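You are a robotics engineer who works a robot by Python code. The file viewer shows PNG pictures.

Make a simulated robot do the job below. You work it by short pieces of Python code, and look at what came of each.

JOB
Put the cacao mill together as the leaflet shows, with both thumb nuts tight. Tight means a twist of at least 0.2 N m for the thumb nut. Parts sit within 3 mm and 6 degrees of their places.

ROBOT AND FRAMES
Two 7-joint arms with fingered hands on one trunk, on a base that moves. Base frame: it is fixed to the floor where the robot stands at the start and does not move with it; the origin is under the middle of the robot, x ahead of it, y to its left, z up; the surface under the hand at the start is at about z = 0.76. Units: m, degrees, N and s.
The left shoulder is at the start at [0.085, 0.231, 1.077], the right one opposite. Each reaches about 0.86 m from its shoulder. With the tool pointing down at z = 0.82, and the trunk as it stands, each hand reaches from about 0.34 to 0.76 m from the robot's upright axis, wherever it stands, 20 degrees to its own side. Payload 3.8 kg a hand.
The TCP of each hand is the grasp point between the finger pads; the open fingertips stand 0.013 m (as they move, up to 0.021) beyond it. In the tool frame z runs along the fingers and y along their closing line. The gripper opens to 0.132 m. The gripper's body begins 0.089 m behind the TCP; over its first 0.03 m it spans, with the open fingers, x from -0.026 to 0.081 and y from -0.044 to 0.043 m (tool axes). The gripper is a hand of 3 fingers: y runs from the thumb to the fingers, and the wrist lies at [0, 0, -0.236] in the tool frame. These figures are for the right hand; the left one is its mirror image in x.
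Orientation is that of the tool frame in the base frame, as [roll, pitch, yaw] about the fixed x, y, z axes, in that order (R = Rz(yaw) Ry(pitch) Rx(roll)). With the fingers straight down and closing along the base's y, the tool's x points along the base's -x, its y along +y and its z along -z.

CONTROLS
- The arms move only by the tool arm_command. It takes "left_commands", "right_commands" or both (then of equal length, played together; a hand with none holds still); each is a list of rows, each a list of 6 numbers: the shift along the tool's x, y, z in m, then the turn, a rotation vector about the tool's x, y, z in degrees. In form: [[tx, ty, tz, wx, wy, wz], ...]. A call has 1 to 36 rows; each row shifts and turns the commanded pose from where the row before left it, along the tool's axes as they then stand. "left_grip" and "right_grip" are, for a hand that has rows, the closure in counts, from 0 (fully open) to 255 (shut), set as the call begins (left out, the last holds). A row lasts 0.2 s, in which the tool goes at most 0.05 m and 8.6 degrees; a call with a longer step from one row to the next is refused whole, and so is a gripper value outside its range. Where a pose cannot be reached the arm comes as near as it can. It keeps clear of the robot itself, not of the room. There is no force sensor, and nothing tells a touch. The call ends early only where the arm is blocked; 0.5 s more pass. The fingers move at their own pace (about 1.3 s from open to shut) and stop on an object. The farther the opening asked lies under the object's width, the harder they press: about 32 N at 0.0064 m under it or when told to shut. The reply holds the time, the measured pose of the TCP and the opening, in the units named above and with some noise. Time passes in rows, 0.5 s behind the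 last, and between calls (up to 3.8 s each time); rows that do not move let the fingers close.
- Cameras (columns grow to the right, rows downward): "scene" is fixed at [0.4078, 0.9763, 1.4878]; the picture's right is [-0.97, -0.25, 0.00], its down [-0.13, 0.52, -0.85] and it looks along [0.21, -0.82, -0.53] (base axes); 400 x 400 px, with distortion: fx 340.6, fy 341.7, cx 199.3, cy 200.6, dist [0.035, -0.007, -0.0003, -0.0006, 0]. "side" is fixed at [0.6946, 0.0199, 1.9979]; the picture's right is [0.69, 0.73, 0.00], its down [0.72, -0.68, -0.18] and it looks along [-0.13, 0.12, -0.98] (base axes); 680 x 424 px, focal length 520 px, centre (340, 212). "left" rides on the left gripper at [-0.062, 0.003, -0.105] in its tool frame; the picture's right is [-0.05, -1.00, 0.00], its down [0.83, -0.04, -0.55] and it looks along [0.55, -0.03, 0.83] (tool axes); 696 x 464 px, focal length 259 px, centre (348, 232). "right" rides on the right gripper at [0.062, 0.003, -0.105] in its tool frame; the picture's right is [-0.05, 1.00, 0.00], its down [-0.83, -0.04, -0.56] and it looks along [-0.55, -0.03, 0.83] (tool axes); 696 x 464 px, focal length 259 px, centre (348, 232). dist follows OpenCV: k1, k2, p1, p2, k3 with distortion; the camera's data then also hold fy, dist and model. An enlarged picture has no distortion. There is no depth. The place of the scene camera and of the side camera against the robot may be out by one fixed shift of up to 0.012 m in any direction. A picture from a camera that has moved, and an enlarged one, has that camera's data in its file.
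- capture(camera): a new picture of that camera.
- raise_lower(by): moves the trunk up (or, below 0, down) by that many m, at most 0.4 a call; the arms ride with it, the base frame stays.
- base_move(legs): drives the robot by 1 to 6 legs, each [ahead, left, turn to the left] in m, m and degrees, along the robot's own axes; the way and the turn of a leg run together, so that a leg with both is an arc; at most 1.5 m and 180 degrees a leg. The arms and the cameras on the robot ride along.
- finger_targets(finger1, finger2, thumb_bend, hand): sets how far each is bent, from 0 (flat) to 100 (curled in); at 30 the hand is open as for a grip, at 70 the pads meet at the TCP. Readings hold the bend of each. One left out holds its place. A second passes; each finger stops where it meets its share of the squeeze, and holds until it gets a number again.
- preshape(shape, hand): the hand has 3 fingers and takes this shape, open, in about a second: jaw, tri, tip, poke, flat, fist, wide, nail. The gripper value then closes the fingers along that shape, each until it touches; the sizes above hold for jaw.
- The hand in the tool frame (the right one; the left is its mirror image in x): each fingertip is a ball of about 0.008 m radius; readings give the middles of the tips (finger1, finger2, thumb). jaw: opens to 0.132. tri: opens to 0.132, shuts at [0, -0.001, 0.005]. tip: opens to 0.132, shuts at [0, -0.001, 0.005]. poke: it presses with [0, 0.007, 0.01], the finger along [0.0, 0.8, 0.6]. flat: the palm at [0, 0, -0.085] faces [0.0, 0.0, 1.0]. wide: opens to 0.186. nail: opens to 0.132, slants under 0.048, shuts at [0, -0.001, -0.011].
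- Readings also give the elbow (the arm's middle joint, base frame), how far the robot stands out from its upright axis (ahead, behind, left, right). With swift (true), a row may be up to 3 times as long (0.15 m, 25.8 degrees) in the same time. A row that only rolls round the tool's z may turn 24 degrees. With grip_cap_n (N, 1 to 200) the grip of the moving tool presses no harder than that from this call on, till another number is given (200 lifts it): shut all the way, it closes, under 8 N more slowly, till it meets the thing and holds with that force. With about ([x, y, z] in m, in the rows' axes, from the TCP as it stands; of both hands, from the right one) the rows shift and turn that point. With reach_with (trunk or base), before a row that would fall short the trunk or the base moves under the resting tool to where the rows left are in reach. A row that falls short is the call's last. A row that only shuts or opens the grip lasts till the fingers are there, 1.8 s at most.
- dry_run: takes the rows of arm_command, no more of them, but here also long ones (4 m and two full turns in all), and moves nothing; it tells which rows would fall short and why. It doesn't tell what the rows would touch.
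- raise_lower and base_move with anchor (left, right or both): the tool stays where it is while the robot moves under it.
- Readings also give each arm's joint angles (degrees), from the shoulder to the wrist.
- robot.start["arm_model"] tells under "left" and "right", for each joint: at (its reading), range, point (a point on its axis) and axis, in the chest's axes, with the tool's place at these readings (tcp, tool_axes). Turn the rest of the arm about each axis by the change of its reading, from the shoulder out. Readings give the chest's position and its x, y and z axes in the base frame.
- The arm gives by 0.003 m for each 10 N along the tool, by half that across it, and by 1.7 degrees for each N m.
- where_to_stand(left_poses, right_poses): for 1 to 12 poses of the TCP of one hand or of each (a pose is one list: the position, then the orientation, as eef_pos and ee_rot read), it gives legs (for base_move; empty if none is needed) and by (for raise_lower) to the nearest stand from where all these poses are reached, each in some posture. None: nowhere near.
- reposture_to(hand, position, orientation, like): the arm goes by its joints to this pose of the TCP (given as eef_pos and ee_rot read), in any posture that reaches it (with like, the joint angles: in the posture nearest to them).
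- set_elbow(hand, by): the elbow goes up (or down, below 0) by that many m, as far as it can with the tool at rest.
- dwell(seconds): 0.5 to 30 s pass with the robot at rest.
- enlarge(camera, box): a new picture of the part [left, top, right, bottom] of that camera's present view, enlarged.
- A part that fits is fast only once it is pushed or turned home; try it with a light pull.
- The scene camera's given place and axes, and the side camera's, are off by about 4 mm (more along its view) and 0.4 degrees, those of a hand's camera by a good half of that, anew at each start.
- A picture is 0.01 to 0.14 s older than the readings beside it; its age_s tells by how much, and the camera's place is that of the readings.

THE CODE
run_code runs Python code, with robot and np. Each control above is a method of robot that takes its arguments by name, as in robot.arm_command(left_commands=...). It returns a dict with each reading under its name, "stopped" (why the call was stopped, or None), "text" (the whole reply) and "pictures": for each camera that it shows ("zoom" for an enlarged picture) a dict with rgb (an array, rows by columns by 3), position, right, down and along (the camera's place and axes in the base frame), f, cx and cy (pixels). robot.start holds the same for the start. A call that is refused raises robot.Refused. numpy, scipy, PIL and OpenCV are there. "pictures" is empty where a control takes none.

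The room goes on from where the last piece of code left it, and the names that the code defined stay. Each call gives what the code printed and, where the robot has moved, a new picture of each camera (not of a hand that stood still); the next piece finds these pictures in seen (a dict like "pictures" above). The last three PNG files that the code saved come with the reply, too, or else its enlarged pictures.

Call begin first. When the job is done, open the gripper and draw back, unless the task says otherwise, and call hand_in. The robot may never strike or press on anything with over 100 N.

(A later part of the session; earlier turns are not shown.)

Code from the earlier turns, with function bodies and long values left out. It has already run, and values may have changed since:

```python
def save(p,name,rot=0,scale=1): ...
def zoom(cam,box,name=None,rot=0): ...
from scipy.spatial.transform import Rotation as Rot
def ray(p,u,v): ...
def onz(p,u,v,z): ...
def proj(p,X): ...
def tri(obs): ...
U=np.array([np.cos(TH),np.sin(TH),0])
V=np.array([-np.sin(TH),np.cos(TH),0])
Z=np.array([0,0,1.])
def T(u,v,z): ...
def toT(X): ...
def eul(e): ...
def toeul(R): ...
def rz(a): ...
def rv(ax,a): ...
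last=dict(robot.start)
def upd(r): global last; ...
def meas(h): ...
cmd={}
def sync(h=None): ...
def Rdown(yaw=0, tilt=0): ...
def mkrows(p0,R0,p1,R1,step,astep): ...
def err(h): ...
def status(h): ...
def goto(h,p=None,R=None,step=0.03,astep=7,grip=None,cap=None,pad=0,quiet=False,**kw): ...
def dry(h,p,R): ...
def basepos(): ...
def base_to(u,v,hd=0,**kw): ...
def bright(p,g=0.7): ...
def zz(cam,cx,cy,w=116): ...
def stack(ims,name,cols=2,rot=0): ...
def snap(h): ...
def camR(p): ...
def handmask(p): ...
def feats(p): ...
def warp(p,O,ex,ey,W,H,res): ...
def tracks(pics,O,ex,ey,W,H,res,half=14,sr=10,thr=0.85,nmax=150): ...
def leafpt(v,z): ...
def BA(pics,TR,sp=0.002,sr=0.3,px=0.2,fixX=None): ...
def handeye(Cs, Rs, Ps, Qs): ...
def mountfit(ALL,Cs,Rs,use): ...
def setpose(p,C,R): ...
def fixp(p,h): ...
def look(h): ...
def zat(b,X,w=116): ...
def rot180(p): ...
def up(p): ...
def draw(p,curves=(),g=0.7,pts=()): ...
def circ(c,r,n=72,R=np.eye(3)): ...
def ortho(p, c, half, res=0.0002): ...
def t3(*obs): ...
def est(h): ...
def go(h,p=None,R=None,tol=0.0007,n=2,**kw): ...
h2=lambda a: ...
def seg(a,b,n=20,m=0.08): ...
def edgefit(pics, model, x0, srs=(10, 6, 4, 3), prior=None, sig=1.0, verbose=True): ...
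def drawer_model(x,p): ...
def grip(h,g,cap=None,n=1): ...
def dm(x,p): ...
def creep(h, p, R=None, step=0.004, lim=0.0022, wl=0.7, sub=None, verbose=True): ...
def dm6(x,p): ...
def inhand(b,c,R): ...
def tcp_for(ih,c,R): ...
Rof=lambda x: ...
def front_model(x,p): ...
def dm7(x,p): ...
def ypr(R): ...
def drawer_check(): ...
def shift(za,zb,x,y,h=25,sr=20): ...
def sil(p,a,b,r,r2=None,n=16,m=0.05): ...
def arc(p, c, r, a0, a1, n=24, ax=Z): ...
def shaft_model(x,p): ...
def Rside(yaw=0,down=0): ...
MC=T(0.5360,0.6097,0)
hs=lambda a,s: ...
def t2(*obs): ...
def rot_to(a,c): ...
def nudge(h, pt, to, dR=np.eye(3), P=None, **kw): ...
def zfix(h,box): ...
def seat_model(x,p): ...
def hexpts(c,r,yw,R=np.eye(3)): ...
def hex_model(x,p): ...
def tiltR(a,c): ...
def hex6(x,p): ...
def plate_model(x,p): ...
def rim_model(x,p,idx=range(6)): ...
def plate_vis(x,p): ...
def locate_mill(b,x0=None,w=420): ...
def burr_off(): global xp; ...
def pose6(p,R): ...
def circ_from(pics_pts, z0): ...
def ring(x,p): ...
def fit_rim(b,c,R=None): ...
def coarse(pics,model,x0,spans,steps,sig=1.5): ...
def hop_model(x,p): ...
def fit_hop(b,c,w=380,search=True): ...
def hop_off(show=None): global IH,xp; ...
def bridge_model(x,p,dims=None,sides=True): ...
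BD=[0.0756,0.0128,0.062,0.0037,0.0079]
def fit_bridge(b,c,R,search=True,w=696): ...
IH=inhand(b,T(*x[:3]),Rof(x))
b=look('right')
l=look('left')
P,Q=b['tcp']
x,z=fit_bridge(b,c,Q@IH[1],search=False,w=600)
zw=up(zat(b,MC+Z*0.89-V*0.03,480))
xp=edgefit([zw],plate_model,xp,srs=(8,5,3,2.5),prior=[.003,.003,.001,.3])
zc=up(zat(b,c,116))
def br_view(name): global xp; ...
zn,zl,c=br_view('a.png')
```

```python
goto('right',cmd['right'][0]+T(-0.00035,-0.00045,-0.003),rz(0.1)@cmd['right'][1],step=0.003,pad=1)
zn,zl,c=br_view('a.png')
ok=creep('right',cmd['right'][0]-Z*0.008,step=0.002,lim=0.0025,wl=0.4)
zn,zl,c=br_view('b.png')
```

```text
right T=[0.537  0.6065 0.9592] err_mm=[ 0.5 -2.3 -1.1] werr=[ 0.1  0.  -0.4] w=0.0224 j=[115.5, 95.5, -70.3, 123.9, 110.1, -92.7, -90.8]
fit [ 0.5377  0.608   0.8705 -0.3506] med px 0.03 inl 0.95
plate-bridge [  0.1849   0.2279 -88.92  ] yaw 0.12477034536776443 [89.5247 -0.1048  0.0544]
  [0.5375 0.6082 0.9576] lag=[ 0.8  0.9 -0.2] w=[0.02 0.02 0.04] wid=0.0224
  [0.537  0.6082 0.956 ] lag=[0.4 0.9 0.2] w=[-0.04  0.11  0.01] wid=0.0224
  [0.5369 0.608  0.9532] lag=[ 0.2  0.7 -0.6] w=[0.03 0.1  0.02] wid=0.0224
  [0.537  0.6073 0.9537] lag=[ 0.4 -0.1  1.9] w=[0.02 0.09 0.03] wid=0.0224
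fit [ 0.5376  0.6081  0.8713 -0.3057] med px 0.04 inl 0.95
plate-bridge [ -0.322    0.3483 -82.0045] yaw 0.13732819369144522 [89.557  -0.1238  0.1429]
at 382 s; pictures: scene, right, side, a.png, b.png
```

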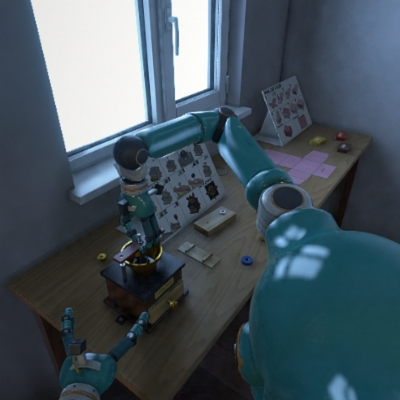

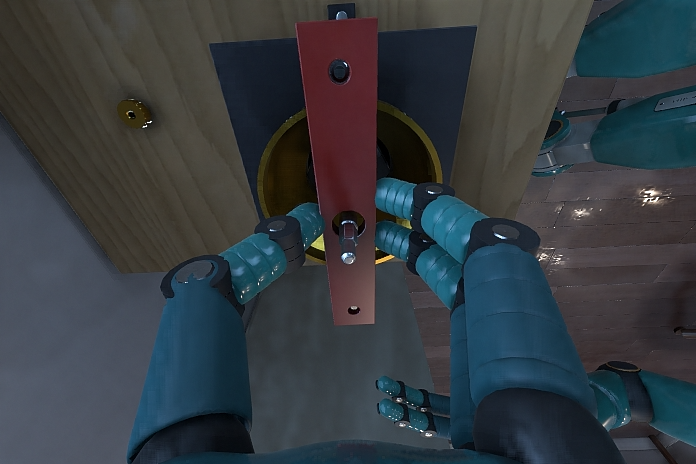

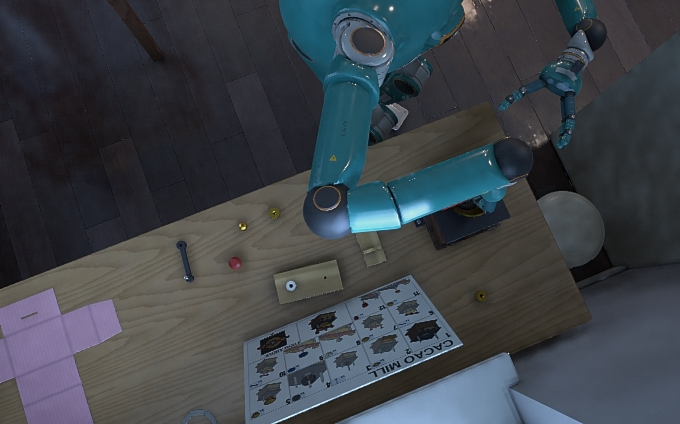

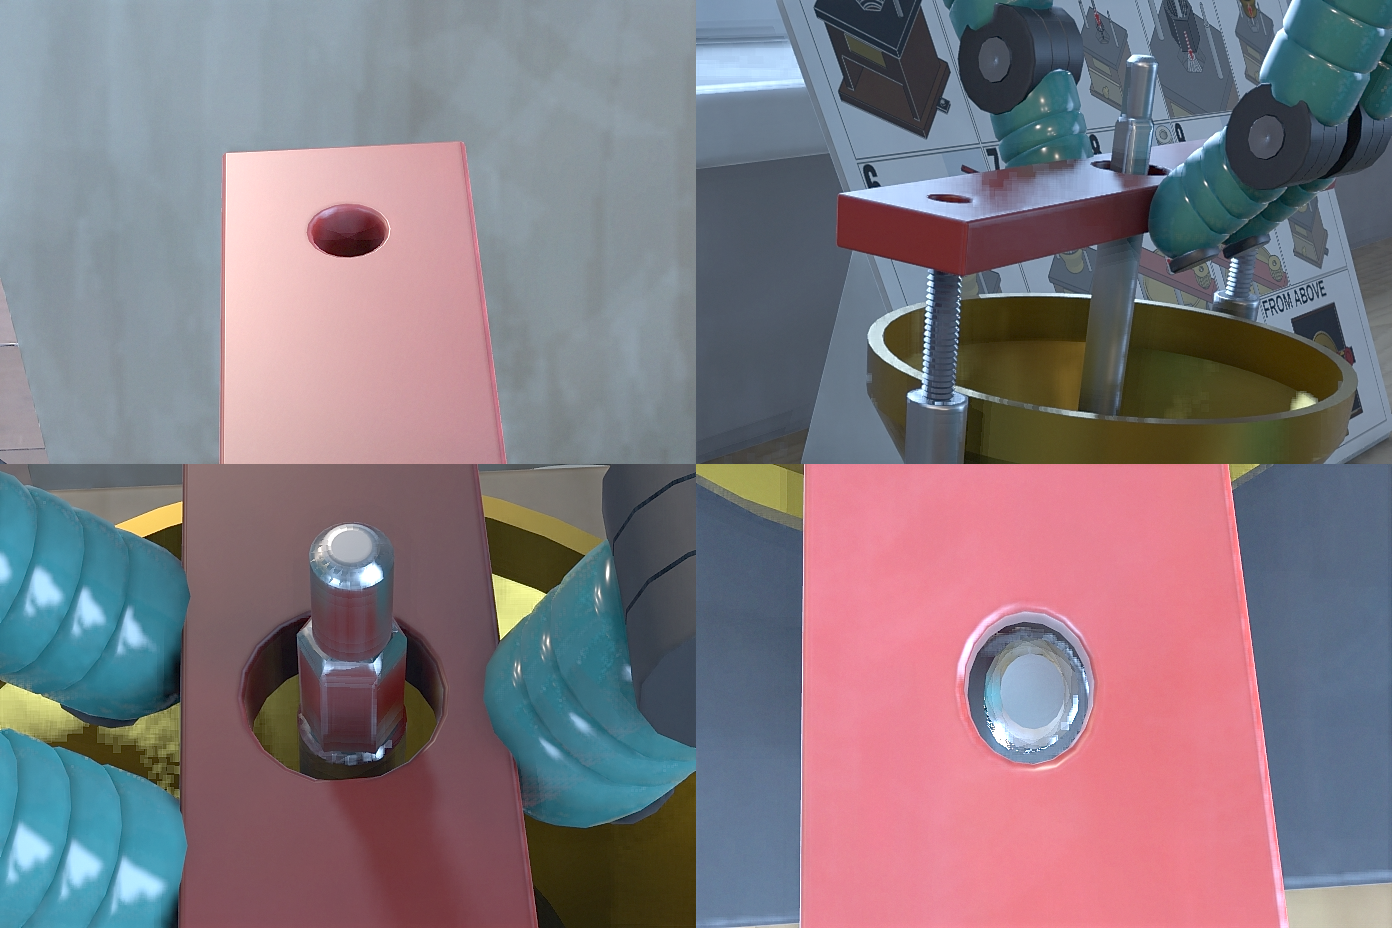

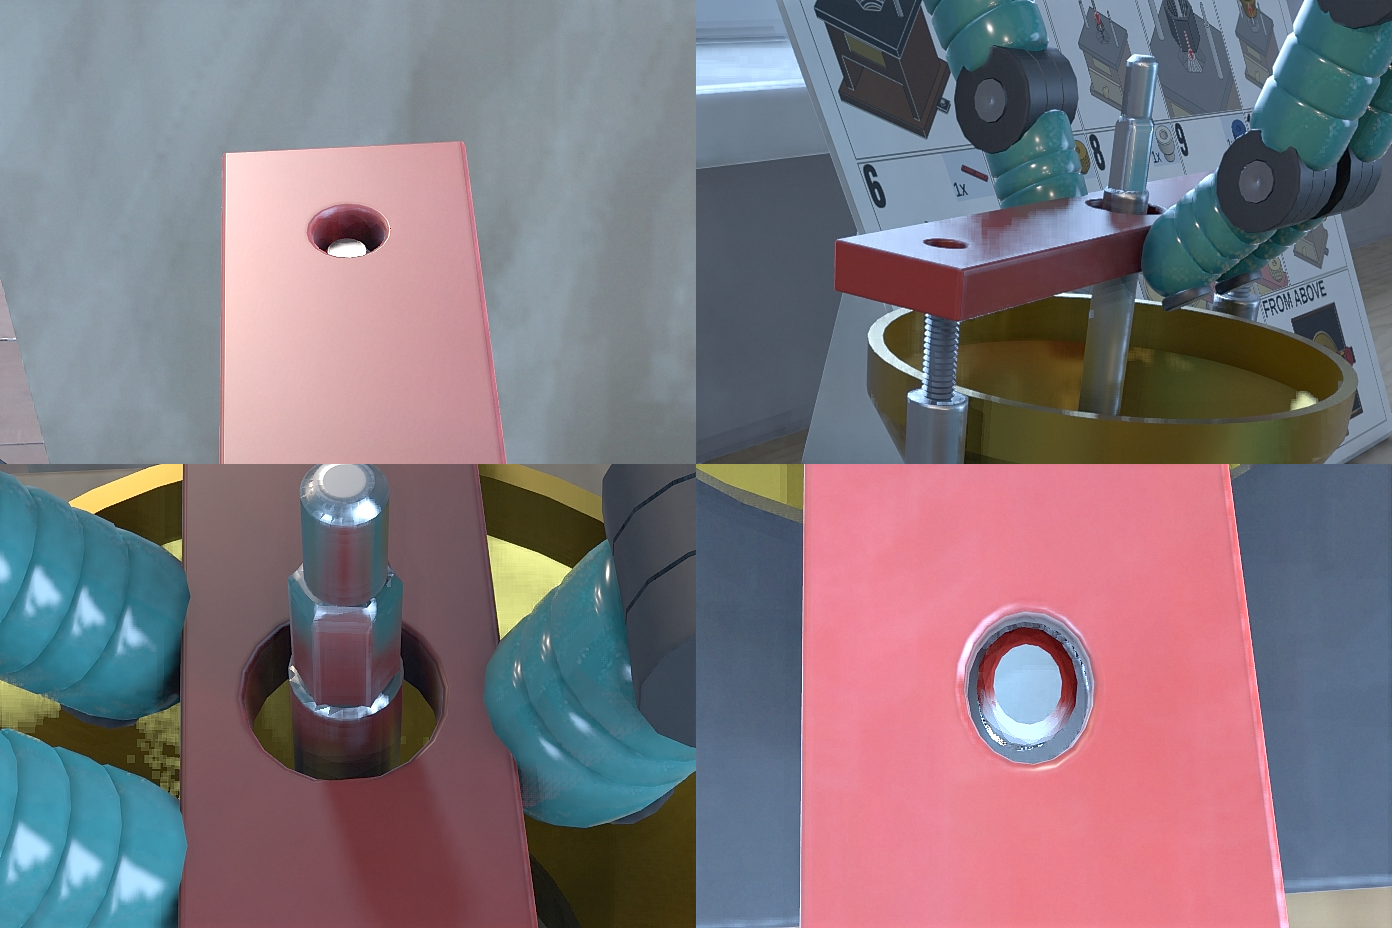

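```python
def tcp_rel_plate():
    global xp
    b=look('right');P,Q=b['tcp']
    zw=up(zat(b,MC+Z*0.89-V*0.03,520));xp=edgefit([zw],plate_model,xp,srs=(8,5,3,2.5),prior=[.003,.003,.001,.3],verbose=False)
    return toT(P+Q@IH[0])-xp[:3]
for s in [0.005,0.005,0.004,0.0015,0.0015,0.001]:
    goto('right',cmd['right'][0]-Z*s,step=0.003,pad=1,quiet=True);d=tcp_rel_plate();print(d*1e3,last['right_width'])
    if d[2]<0.0655: break
zn,zl,c=br_view('a.png')
```

```text
[ 0.5658 -0.2138 76.3105] 0.0224
[ 0.3801  0.2737 70.9518] 0.0224
[-0.0232  0.0942 67.4109] 0.0224
[-0.0722  0.0538 65.6483] 0.0224
[-0.0435  0.0887 64.967 ] 0.0225
fit [ 0.5372  0.6088  0.8707 -0.3041] med px 0.04 inl 0.93
plate-bridge [  0.0127  -0.0872 -65.0215] yaw 0.12327543258240325 [89.5726 -0.1305  0.0747]
at 385 s; pictures: scene, right, side, a.png
```

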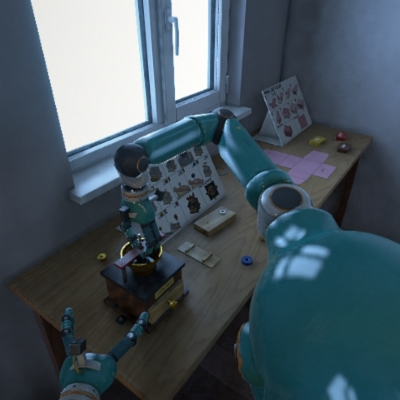

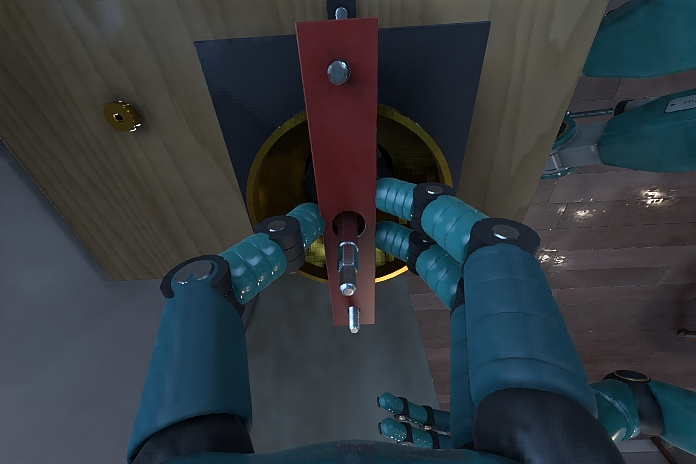

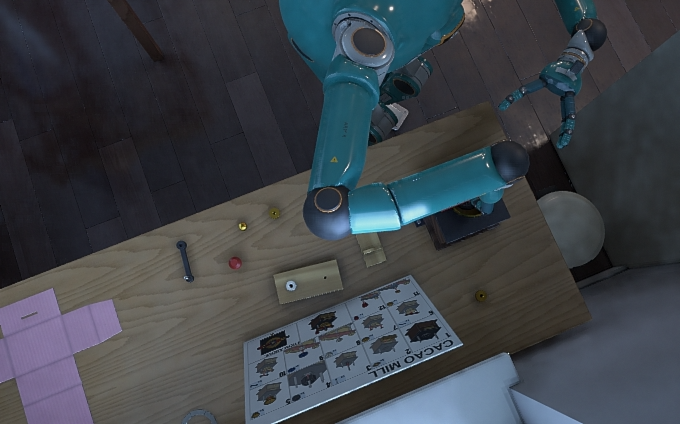

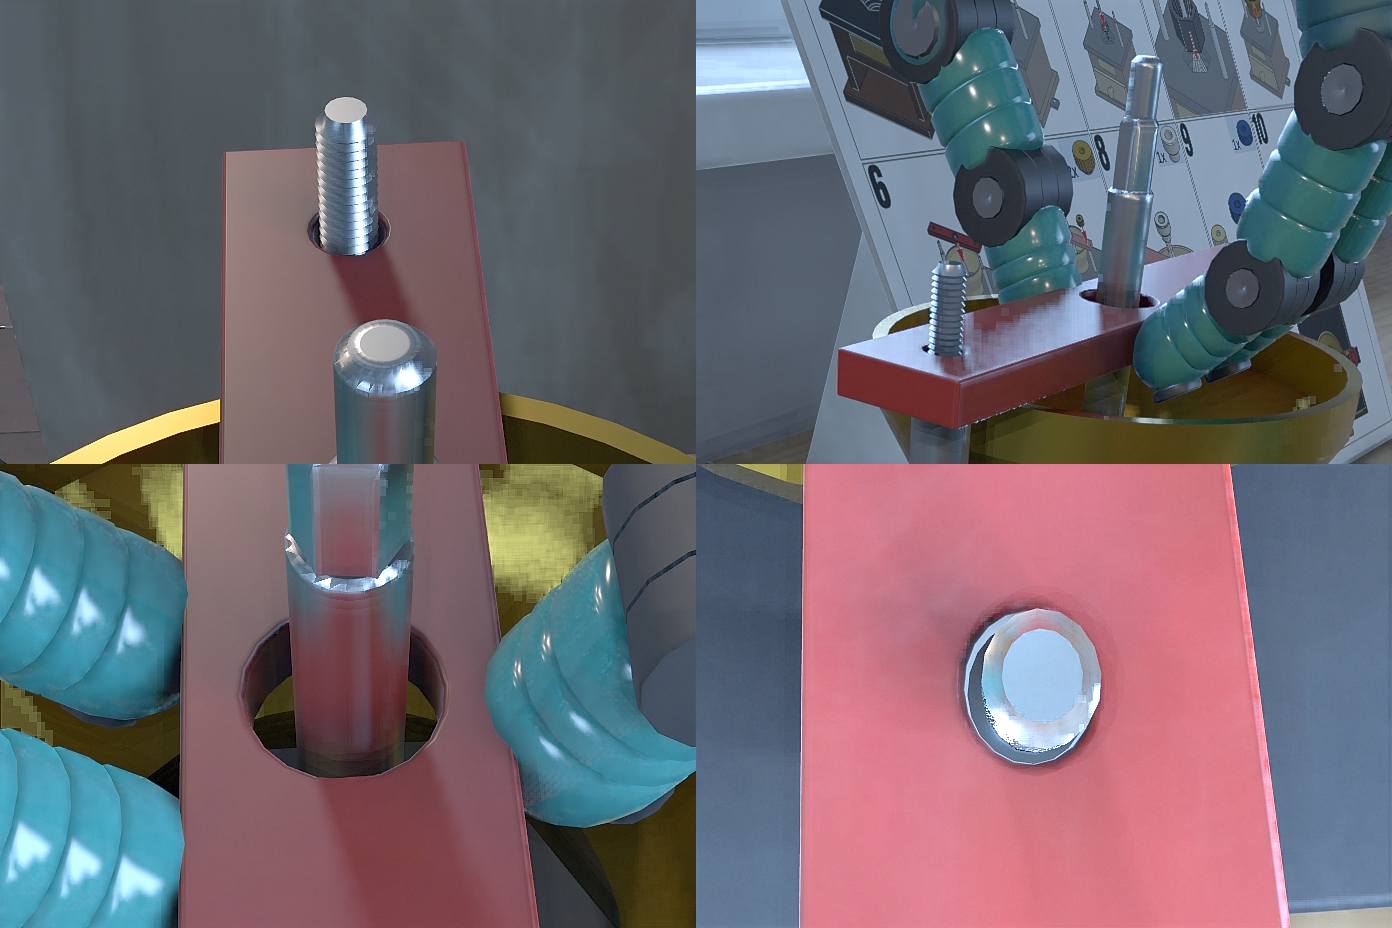

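```python
grip('right',185,5)
goto('right',cmd['right'][0]+Z*0.03,step=0.01,pad=1)
b=look('right');x,z=fit_bridge(b,T(xp[0],xp[1],xp[2]+0.065),rz(89.7),w=600);zw=up(zat(b,MC+Z*0.89-V*0.03,520));xp=edgefit([zw],plate_model,xp,srs=(8,5,3,2.5),prior=[.003,.003,.001,.3]);print((x[:3]-xp[:3])*1e3)
i1=draw(zat(look('left'),MC+Z*0.94+V*0.03,130))
goto('right',cmd['right'][0]+Z*0.06,step=0.02)
N2c=T(0.7532,0.578,0.7744)
goto('right',T(0.735,0.60,1.02),Rdown(30,0),step=0.03,grip=175)
print(dry('right',N2c,Rdown(30,0)))
go('right',N2c+Z*0.06,Rdown(30,0),step=0.025);print(toT(last['right_elbow']),last['right_fingertips'])
b=look('right');z=up(zat(b,N2c,116));stack([i1,draw(z,[circ(N2c,0.0128)])],'a.png')
```

```text
grip 185 w 0.0361 [59.0, 59.0, 59.0] [[0.0125, 0.026, 0.0047], [-0.0121, 0.026, 0.005], [0.0002, -0.0259, 0.0042]] None
right T=[0.5369 0.6075 0.9646] err_mm=[ 0.4 -1.3 -0.7] werr=[ 0.1  0.1 -0.4] w=0.0361 j=[115.0, 95.4, -68.9, 123.5, 110.5, -93.6, -90.8]
fit [ 0.5377  0.6084  0.9365 89.6528  0.471   0.4869] med px 0.34 inl 0.92
fit [ 0.5374  0.6082  0.871  -0.3499] med px 0.07 inl 0.94
[ 0.213   0.1854 65.5042]
right T=[0.5364 0.6099 1.0254] err_mm=[-0.1  1.1  0.1] werr=[ 0.2  0.  -0.4] w=0.0361 j=[122.6, 93.8, -66.9, 118.1, 116.2, -101.8, -90.7]
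right T=[0.7357 0.599  1.0204] err_mm=[ 0.7 -1.   0.4] werr=[ 0.  -0.1  0. ] w=0.0415 j=[120.4, 79.8, -73.9, 70.7, 100.7, -105.1, -67.6]
every row is in reach
right fingertips at the last pose, as now bent (base frame): [[0.895, 0.294, 0.77], [0.919, 0.297, 0.77], [0.916, 0.237, 0.771]]
right at [0.7541 0.5775 0.8336] e=[ 0.9 -0.5 -0.8] w=[-0.26  0.3   0.04] wid=0.0415 j=[102.1, 80.6, -80.4, 75.6, 99.5, -81.5, -69.7]
[0.5477 0.3706 1.1107] [[0.0121, 0.0288, 0.0054], [-0.0117, 0.0287, 0.0051], [0.0004, -0.03, 0.0041]]
at 394 s; pictures: scene, right, side, a.png
```

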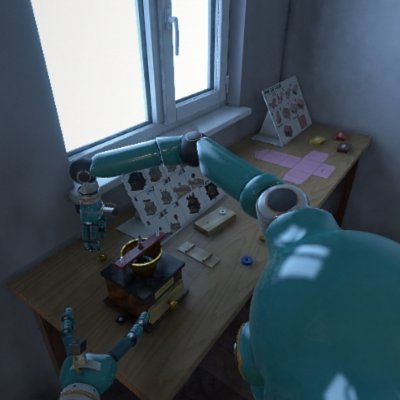

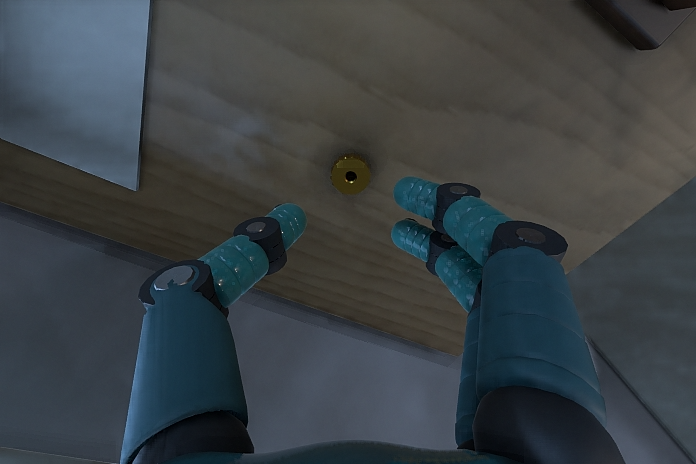

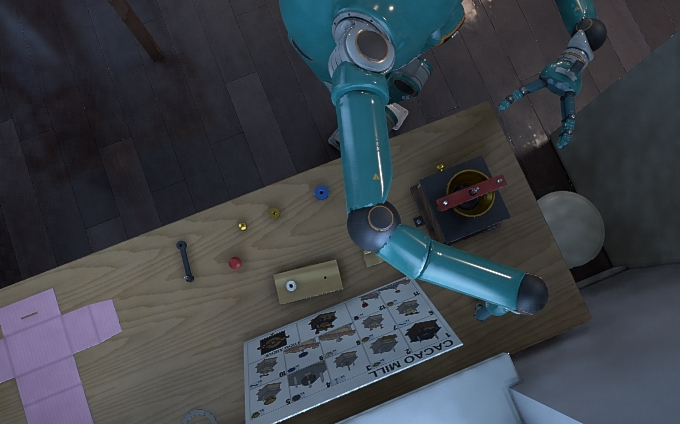

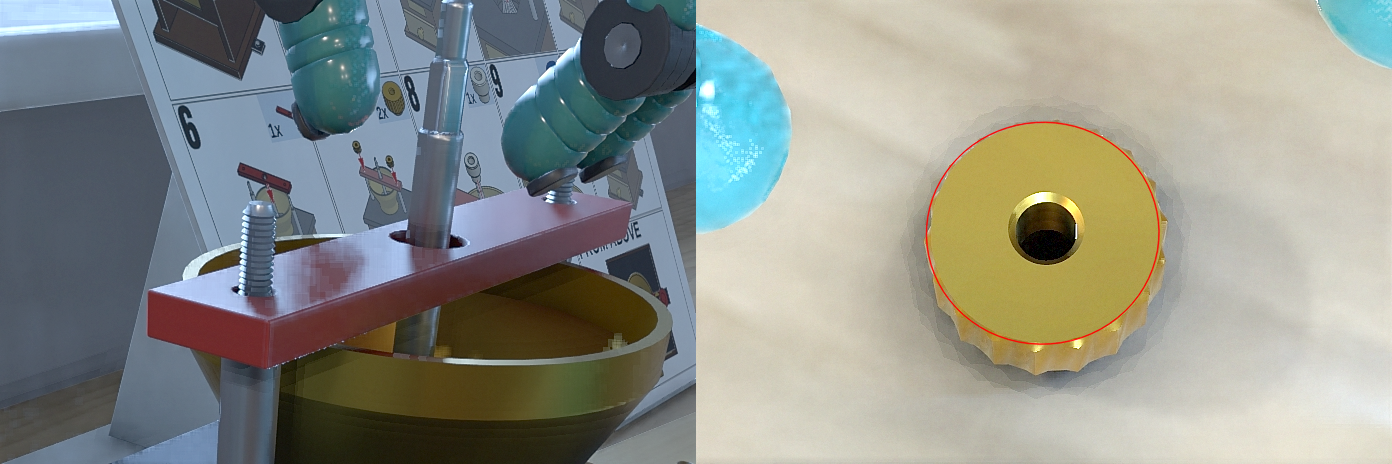

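```python
def disc_model(x,p,rings):
    R=tiltR(x[3],x[4]);c=T(*x[:3]);n=R@Z
    return [arc(p,c-n*dz,r,a0,a1,max(12,int((a1-a0)/5)),n) for r,dz,a0,a1 in rings]
xr=edgefit([z],lambda x,p:disc_model([x[0],x[1],0.7744,0,0],p,[(x[2],0,-180,180),(x[3],0,-180,180)]),[0.7534,0.5777,0.0128,0.0042],srs=(6,4,3))
NUT=[(xr[2],0,-180,180),(xr[3],0,-180,180)]
def fit_disc(b,c,rings,w=130,span=0.002,zspan=0.001,tilt=(0,0),tprior=0.3,zprior=0.002,verbose=True):
    z=up(zat(b,c,w));m=lambda x,p:disc_model(x,p,rings);x=[*toT(c),*tilt]
    if span: x=coarse([z],m,x,[span,span,zspan,0,0],[.0003,.0003,.001,1,1],sig=2)
    return edgefit([z],m,x,srs=(5,3,2.5),prior=[.01,.01,zprior,tprior,tprior],verbose=verbose),z
N2c=T(xr[0],xr[1],0.7744)
goto('right',N2c+Z*0.02,step=0.012,pad=1)
b=look('right');x,z=fit_disc(b,N2c,NUT);P,Q=b['tcp'];t=Q.T@(T(*x[:3])-P);print('in tool',t)
goto('right',cmd['right'][0]+Q@(t-[0,0.001,0.006]),step=0.007,pad=1)
b=look('right');x,z=fit_disc(b,T(*x[:3]),NUT);P,Q=b['tcp'];t=Q.T@(T(*x[:3])-P);print('in tool',t)
save(draw(z,disc_model(x,z,NUT)),'a.png')
```

```text
fit [0.7534 0.5777 0.0127 0.0042] med px 0.08 inl 0.96
right T=[0.7529 0.5765 0.7937] err_mm=[-0.5 -1.2 -0.7] werr=[-0.3  0.2  0.1] w=0.0415 j=[97.9, 78.9, -80.5, 74.9, 98.3, -77.1, -69.7]
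fit [ 0.7535  0.5778  0.7743  0.0541 -0.0282] med px 0.06 inl 0.99
in tool [-0.0001  0.0008  0.0186]
right T=[0.753  0.5777 0.7789] err_mm=[-0.5  0.2 -2.9] werr=[-0.3  0.3  0. ] w=0.0415 j=[96.5, 78.1, -80.6, 74.4, 97.9, -75.7, -69.8]
fit [ 0.753   0.578   0.7742  0.0762 -0.0679] med px 0.08 inl 0.99
in tool [-0.0001  0.0006  0.0046]
at 396 s; pictures: scene, right, side, a.png
```

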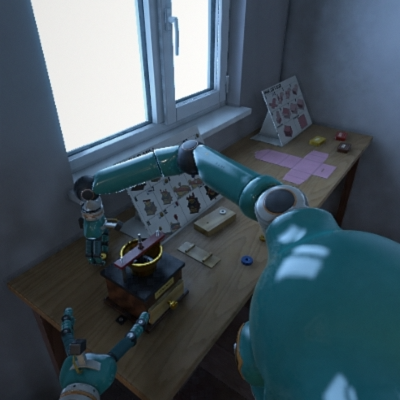

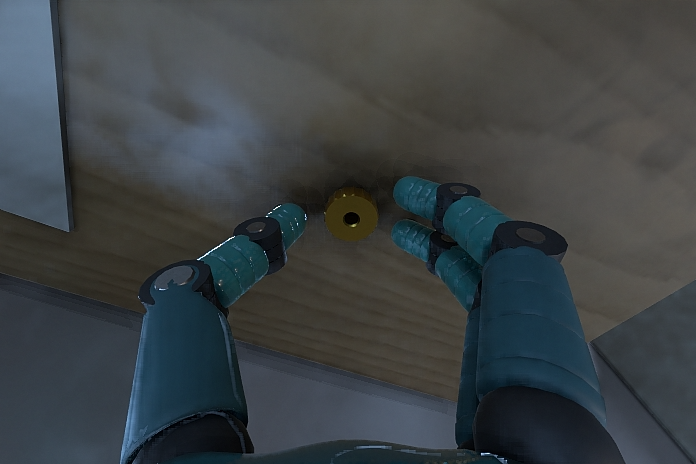

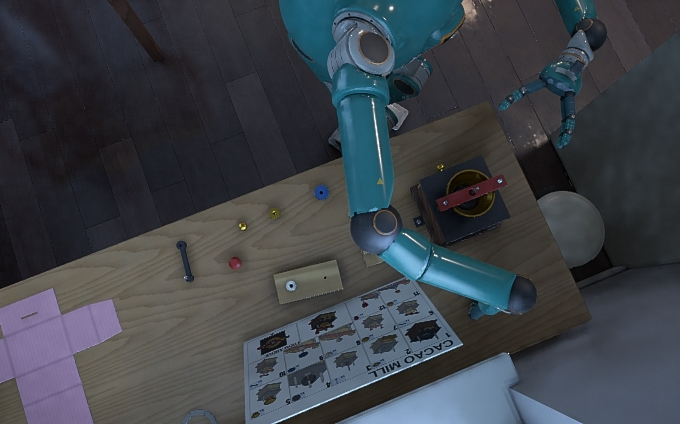

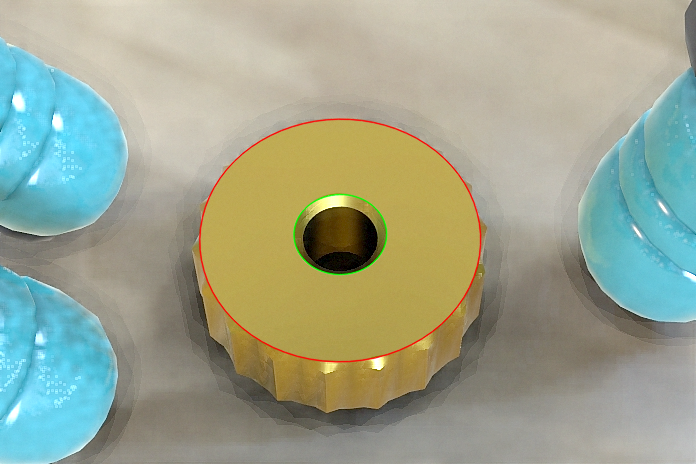

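```python
goto('right',cmd['right'][0]+Q@(t-[0,0.001,0.0007]),step=0.004,pad=1)
b=look('right');x,z=fit_disc(b,T(*x[:3]),NUT);P,Q=b['tcp'];t=Q.T@(T(*x[:3])-P);print('in tool',t)
grip('right',255,10)
b=look('right');x,z0=fit_disc(b,T(*x[:3]),NUT,tprior=3);P,Q=b['tcp'];t=Q.T@(T(*x[:3])-P);print('in tool',t)
goto('right',cmd['right'][0]+Z*0.03,step=0.006,pad=1)
b=look('right');P,Q=b['tcp'];x,z=fit_disc(b,P+Q@t,NUT,tprior=3);t=Q.T@(T(*x[:3])-P);print('in tool',t,last['right_width'])
IH=inhand(b,T(*x[:3]),tiltR(x[3],x[4])@rz(30))
stack([draw(z0),draw(z,disc_model(x,z,NUT))],'a.png')
```

```text
right T=[0.7549 0.5775 0.7749] err_mm=[ 1.1  0.3 -2.9] werr=[-0.2  0.2  0. ] w=0.0415 j=[96.1, 78.0, -80.6, 74.2, 97.8, -75.2, -70.0]
fit [ 0.754   0.5787  0.774   0.1455 -0.0054] med px 0.09 inl 0.98
in tool [0.0002 0.0017 0.0012]
grip 255 w 0.019 [65.0, 65.0, 64.0] [[0.0117, 0.0162, 0.0051], [-0.0116, 0.017, 0.0053], [-0.0004, -0.0184, 0.004]] None
fit [ 0.754   0.5782  0.7744  0.0336 -1.1342] med px 0.06 inl 0.98
in tool [0.0004 0.0011 0.0007]
right T=[0.7569 0.5774 0.8075] err_mm=[ 3.1  0.2 -0.3] werr=[-0.2  0.2  0. ] w=0.0191 j=[100.7, 79.8, -82.1, 75.1, 99.5, -78.2, -70.0]
fit [ 0.7554  0.5772  0.8065  0.4216 -1.0881] med px 0.07 inl 0.99
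in tool [0.0003 0.001  0.0008] 0.0191
at 400 s; pictures: scene, right, side, a.png
```

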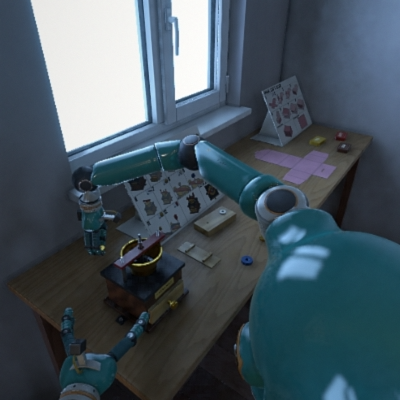

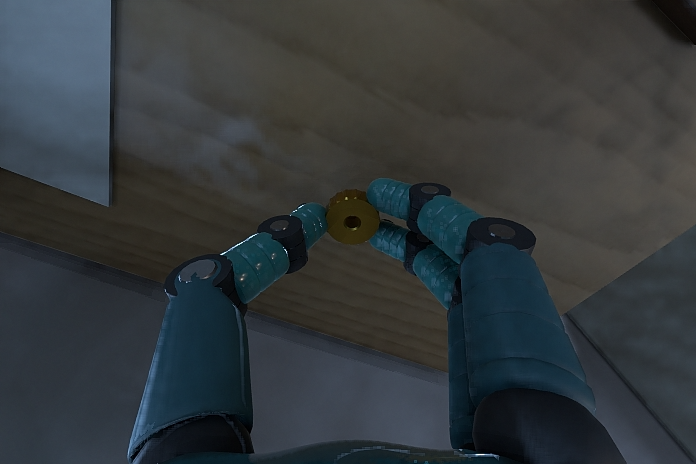

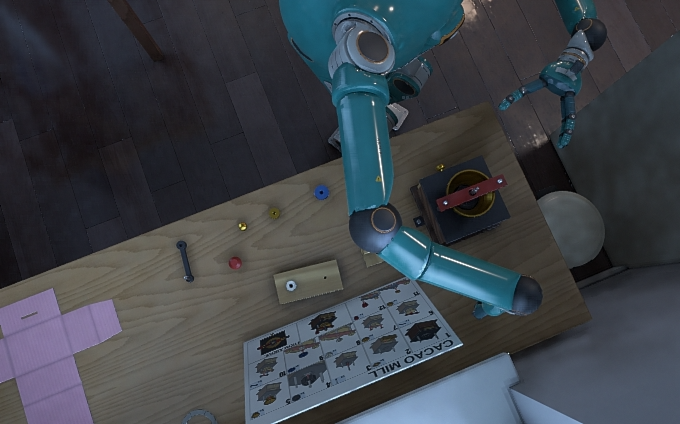

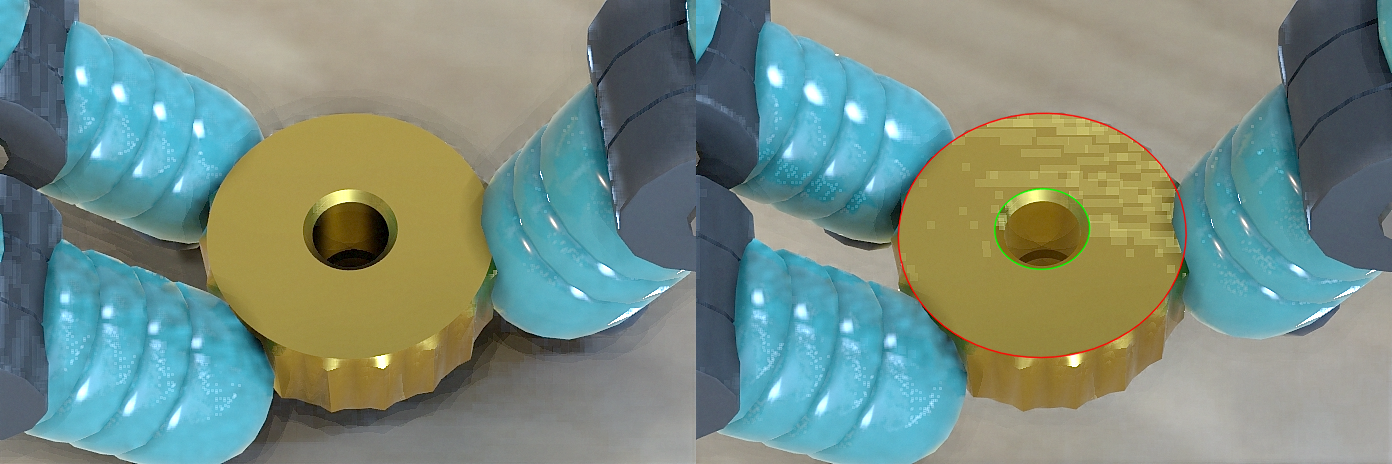

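```python
goto('right',T(0.74,0.585,1.02),step=0.025)
STL=T(0.5378,0.6702,0.950);STR=T(0.5370,0.5462,0.950)
P,Q=tcp_for(IH,STL+Z*0.07,rz(40));print(dry('right',P,Q))
go('right',P,Q,step=0.025)
P,Q=tcp_for(IH,STL+Z*0.035,rz(40));r=go('right',P,Q,step=0.012)
print([l for l in r['text'].split('\n') if 'allow' in l])
b=look('right');l=look('left');P,Q=b['tcp']
x,z=fit_disc(b,P+Q@IH[0],NUT,tprior=3);zs=up(zat(b,STL,116));zl=zat(l,STL+Z*0.01,116)
stack([draw(zs,[np.array([STL-Z*0.014,STL])]+disc_model(x,z,NUT)),draw(zl,[np.array([STL-Z*0.014,STL])]+disc_model(x,zl,NUT))],'a.png')
```

```text
right T=[0.7419 0.5857 1.0167] err_mm=[ 1.9  0.7 -3.3] werr=[-0.4  0.2 -0.1] w=0.0191 j=[119.1, 80.6, -74.2, 69.8, 100.4, -104.9, -69.8]
every row is in reach
right fingertips at the last pose, as now bent (base frame): [[0.728, 0.443, 1.014], [0.751, 0.452, 1.014], [0.751, 0.415, 1.015]]
right at [0.5385 0.6701 1.0212] e=[-0.1  0.5  0.5] w=[-0.2   0.16 -0.2 ] wid=0.019 j=[124.6, 82.6, -69.7, 112.2, 113.5, -100.6, -36.4]
right at [0.5392 0.6701 0.9864] e=[0.5 0.5 0.6] w=[ 0.03 -0.14 -0.13] wid=0.0191 j=[121.8, 83.5, -72.5, 115.6, 110.4, -95.4, -36.1]
["right joints allow a turn about the tool's z of: [210.0, -140.0]"]
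fit [ 0.5383  0.6707  0.9856 -0.6938  0.0892] med px 0.08 inl 0.97
at 407 s; pictures: scene, right, side, a.png
```

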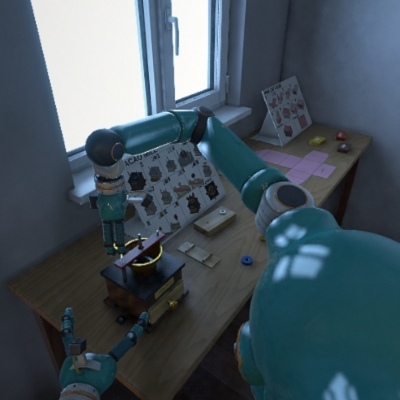

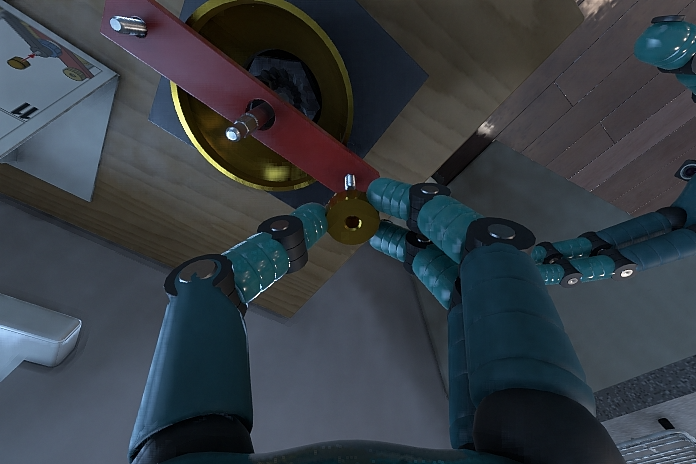

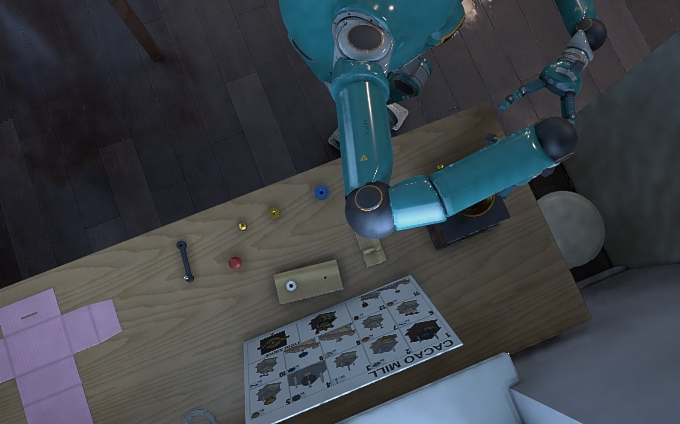

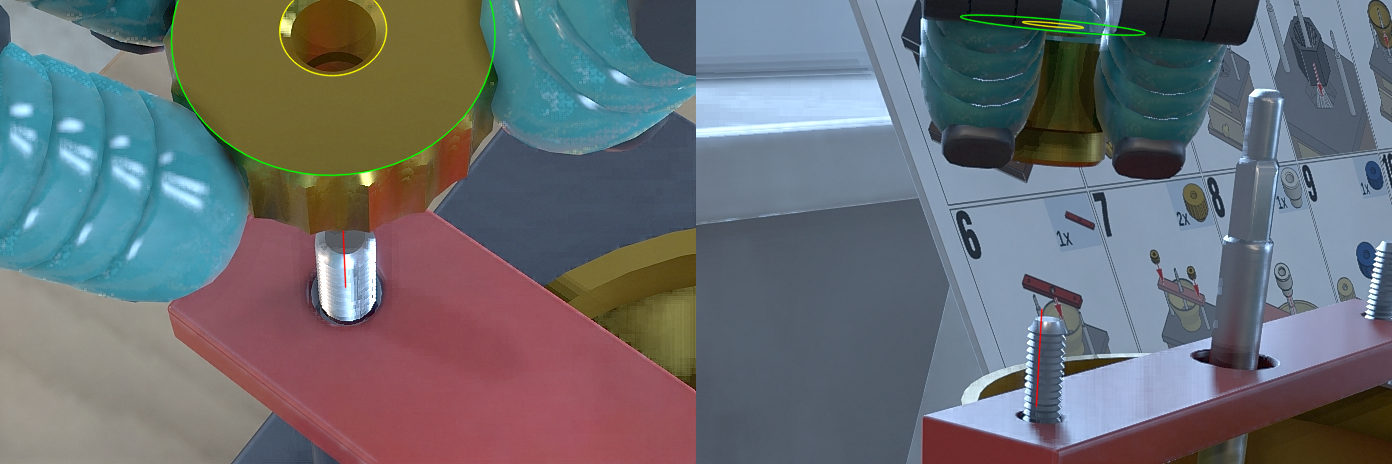

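```python
NT=np.array([0.0003,0.0010,0.0008])   # nut top centre in the tool frame
def yaw_of(R):
    y=R[:,1];return np.degrees(np.arctan2(-(y@U),y@V))
def spin(deg,dz=0.0,about=None,astep=8,h='right',**kw):
    # turn about the vertical through the tool point 'about'; deg>0 is counter-clockwise from above
    t=NT if about is None else about
    p,R=cmd[h];c=p+R@t;n=max(1,int(np.ceil(abs(deg)/astep)));rows=[];p0,R0=p,R
    for i in range(1,n+1):
        R1=rz(deg*i/n)@R;p1=c+Z*dz*i/n-R1@t
        rows.append([float(a) for a in list(R0.T@(p1-p0))+list(Rot.from_matrix(R0.T@R1).as_rotvec(degrees=True))]);p0,R0=p1,R1
    for i in range(0,n,36):
        r=upd(robot.arm_command(**{h+'_commands':rows[i:i+36]},**kw))
        if r['stopped']: print('STOPPED',r['stopped']);cmd[h]=est(h);return r
    cmd[h]=(p0,R0);return r
go('right',STL+Z*0.035-Rdown(40,0)@NT,Rdown(40,0))
r=spin(100);print(status('right'))
goto('right',cmd['right'][0]-Z*0.016,step=0.006,pad=1)
def nut_view(S,name=None):
    b=look('right');l=look('left');P,Q=b['tcp']
    zs=up(zat(b,P+Q@NT-Z*0.006,130));zl=zat(l,S+Z*0.004,116)
    if name: stack([draw(zs),draw(zl)],name)
    return b,zs,zl
b,zs,zl=nut_view(STL)
P,Q=b['tcp'];c=P+Q@NT
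xbb,zb=fit_bridge(b,T(0.5376,0.6083,0.9362),rz(89.7),w=696)
hl=T(*xbb[:3])+Rof(xbb)@U*0.062;print('nut-stud mm',toT(c-hl)*1e3)
stack([draw(zb,bridge_model(xbb,zb,BD)),draw(zl,[np.array([STL-Z*0.014,STL+Z*0.02])])],'a.png')
```

```text
right at [0.5379 0.6683 0.9855] e=[-0.8 -1.3 -0.3] w=[ 0.47 -0.18 -0.03] wid=0.0191 j=[121.8, 83.7, -72.4, 116.0, 110.5, -95.7, -35.9]
right T=[0.5376 0.6706 0.9857] err_mm=[-0.6 -0.6 -0.1] werr=[ 0.4 -0.2  0.1] w=0.0191 j=[114.9, 82.0, -63.8, 115.7, 108.8, -99.0, -134.8]
right T=[0.538  0.6696 0.9679] err_mm=[-0.2 -1.6 -1.9] werr=[ 0.2 -0.1 -0.1] w=0.0191 j=[113.0, 82.0, -64.4, 116.7, 107.3, -97.3, -134.5]
fit [ 0.5384  0.6095  0.9344 89.7992  0.6157 -1.5766] med px 0.04 inl 0.92
nut-stud mm [-0.5704 -2.014  33.2186]
at 413 s; pictures: scene, right, side, a.png
```

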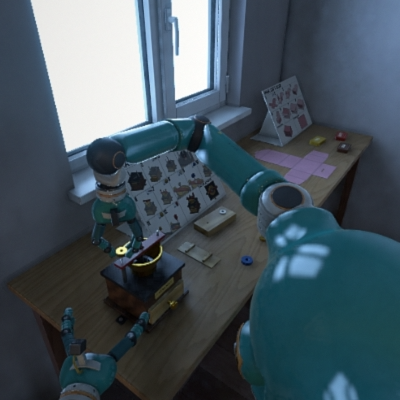

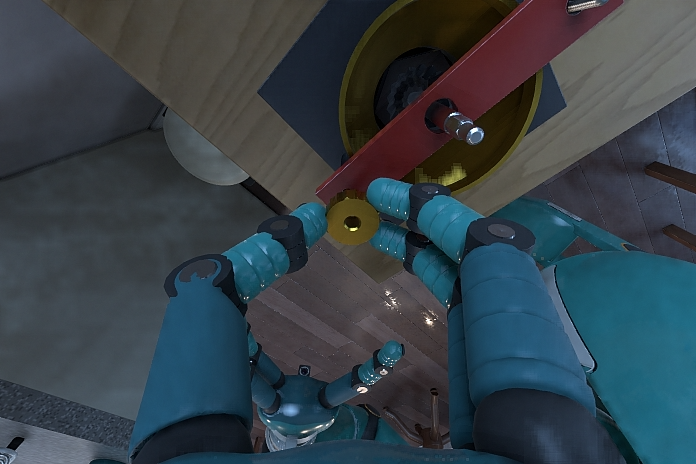

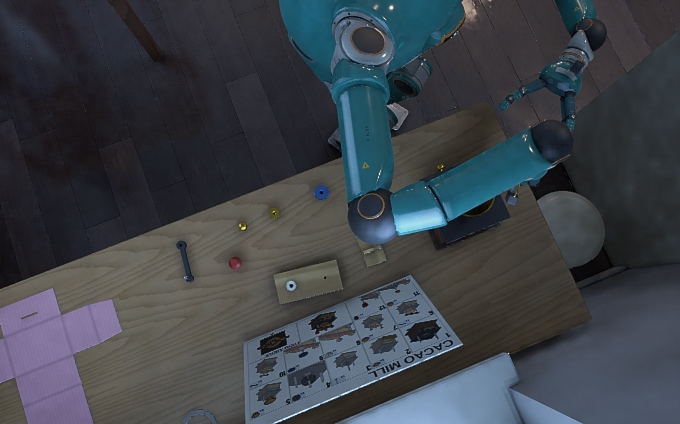

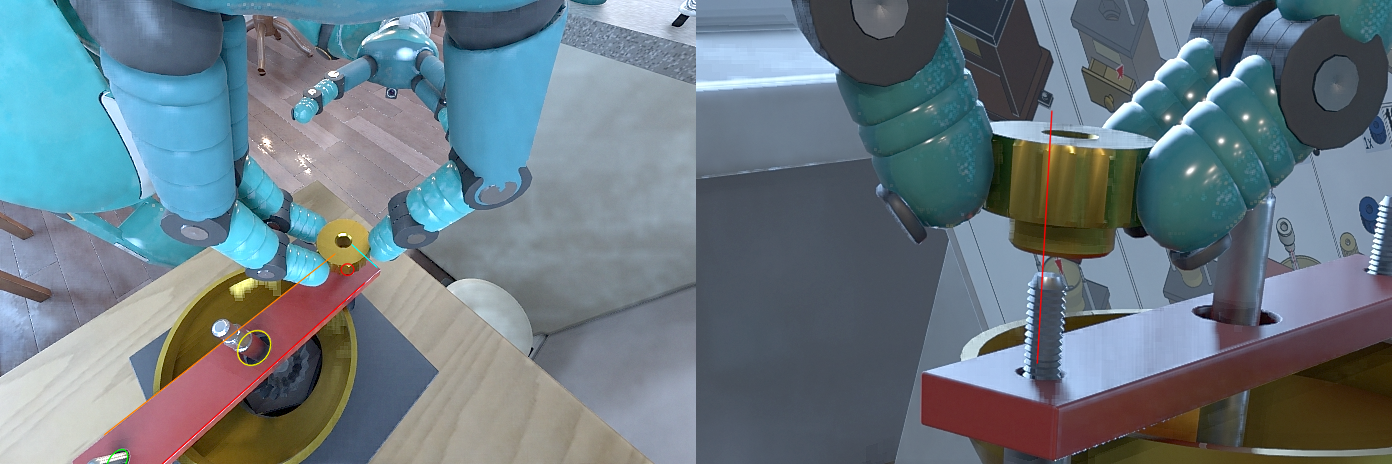

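```python
def lat(p,u,v,X):
    # level distance (m) of the ray through the pixel from the vertical through X, to the picture's right; and its height there
    o,d=ray(p,u,v);dh=d[:2]/np.linalg.norm(d[:2]);n=np.array([dh[1],-dh[0]]);s=(X[:2]-o[:2])@dh/np.linalg.norm(d[:2]);Y=o+s*d
    w=(X[:2]-o[:2]);w/=np.linalg.norm(w);n=np.array([w[1],-w[0]])
    return (Y[:2]-X[:2])@n,Y[2],np.r_[n,0]
for n,(u,v) in dict(top=(378,134),bot=(365,248),stud=(350,276),base=(345,375)).items(): print(n,lat(zl,u,v,STL))
zw=up(zat(b,MC+Z*0.90,600));xp=edgefit([zw],plate_model,xp,srs=(8,5,3,2.5),prior=[.003,.003,.001,.3])
print('nut-stud by plate',toT(c-(T(*xp[:3])+rz(xp[3])@V*0.062))*1e3)
save(draw(zw,plate_model(xp,0)),'a.png');save(draw(zl,g=.6),'b.png',scale=2)
```

```text
top (np.float64(0.0034421699655426746), np.float64(0.9672963356246945), array([-0.9735, -0.2289,  0.    ]))
bot (np.float64(0.002620815289413179), np.float64(0.9523913542210569), array([-0.9735, -0.2289,  0.    ]))
stud (np.float64(0.0006309550217017194), np.float64(0.948425328304816), array([-0.9735, -0.2289,  0.    ]))
base (np.float64(0.0007636753662867896), np.float64(0.9342589701467164), array([-0.9735, -0.2289,  0.    ]))
fit [ 0.5387  0.6097  0.8699 -0.3063] med px 0.0 inl 0.93
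nut-stud by plate [-1.0172 -2.1947 97.0248]
at 413 s; pictures: a.png, b.png
```

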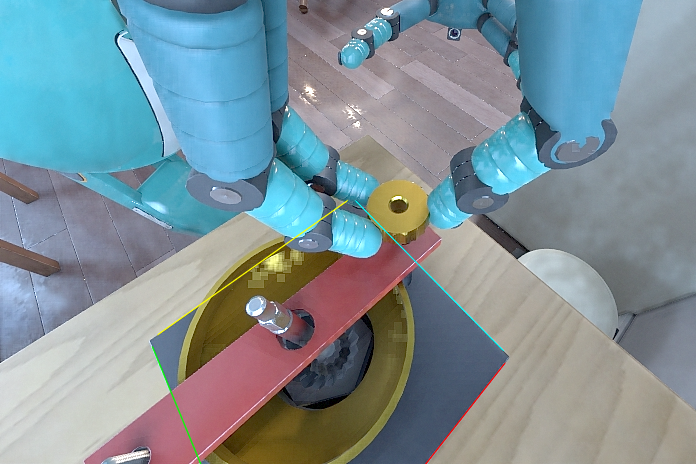

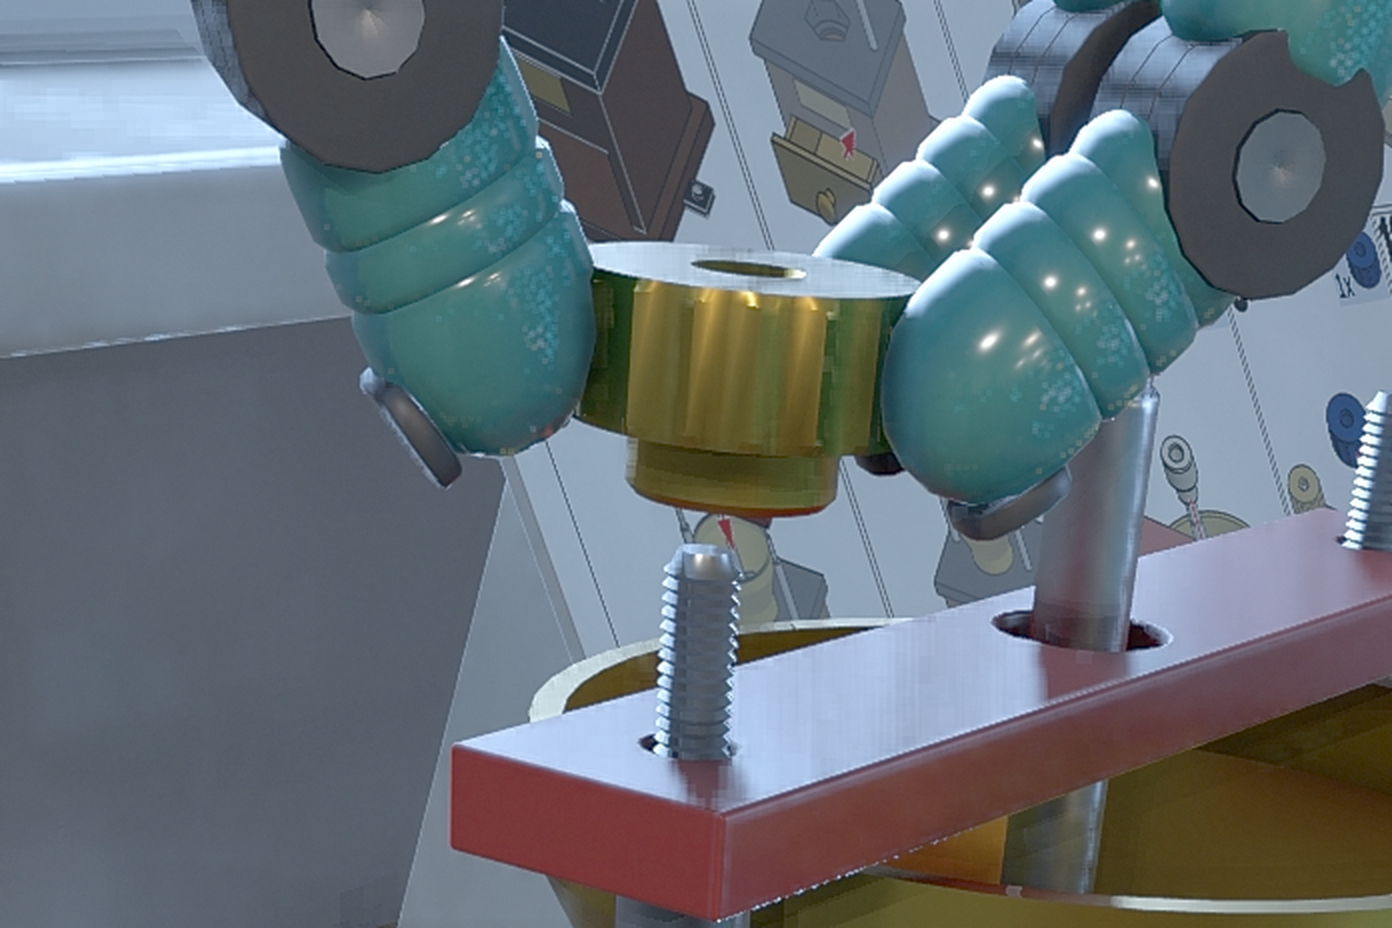

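```python
goto('right',cmd['right'][0]+T(0.0015,0.0023,-0.0015),pad=1)
def nut_plate(sgn):
    global xp
    b=look('right');P,Q=b['tcp'];c=P+Q@NT
    zw=up(zat(b,MC+Z*0.90,600));xp=edgefit([zw],plate_model,xp,srs=(8,5,3,2.5),prior=[.003,.003,.001,.3],verbose=False)
    d=toT(c-(T(*xp[:3])+rz(xp[3])@V*0.062*sgn));print('nut-stud by plate',d*1e3);return d
d=nut_plate(1)
b,zs,zl=nut_view(STL);save(draw(zl,g=.6),'b.png',scale=2)
```

```text
right T=[0.5394 0.6728 0.968 ] err_mm=[-0.3 -0.7 -0.3] werr=[ 0.3 -0.1 -0.2] w=0.0191 j=[113.0, 81.6, -64.4, 116.1, 107.1, -97.4, -134.6]
nut-stud by plate [ 0.8698  0.5218 96.9707]
at 414 s; pictures: scene, side, b.png
```

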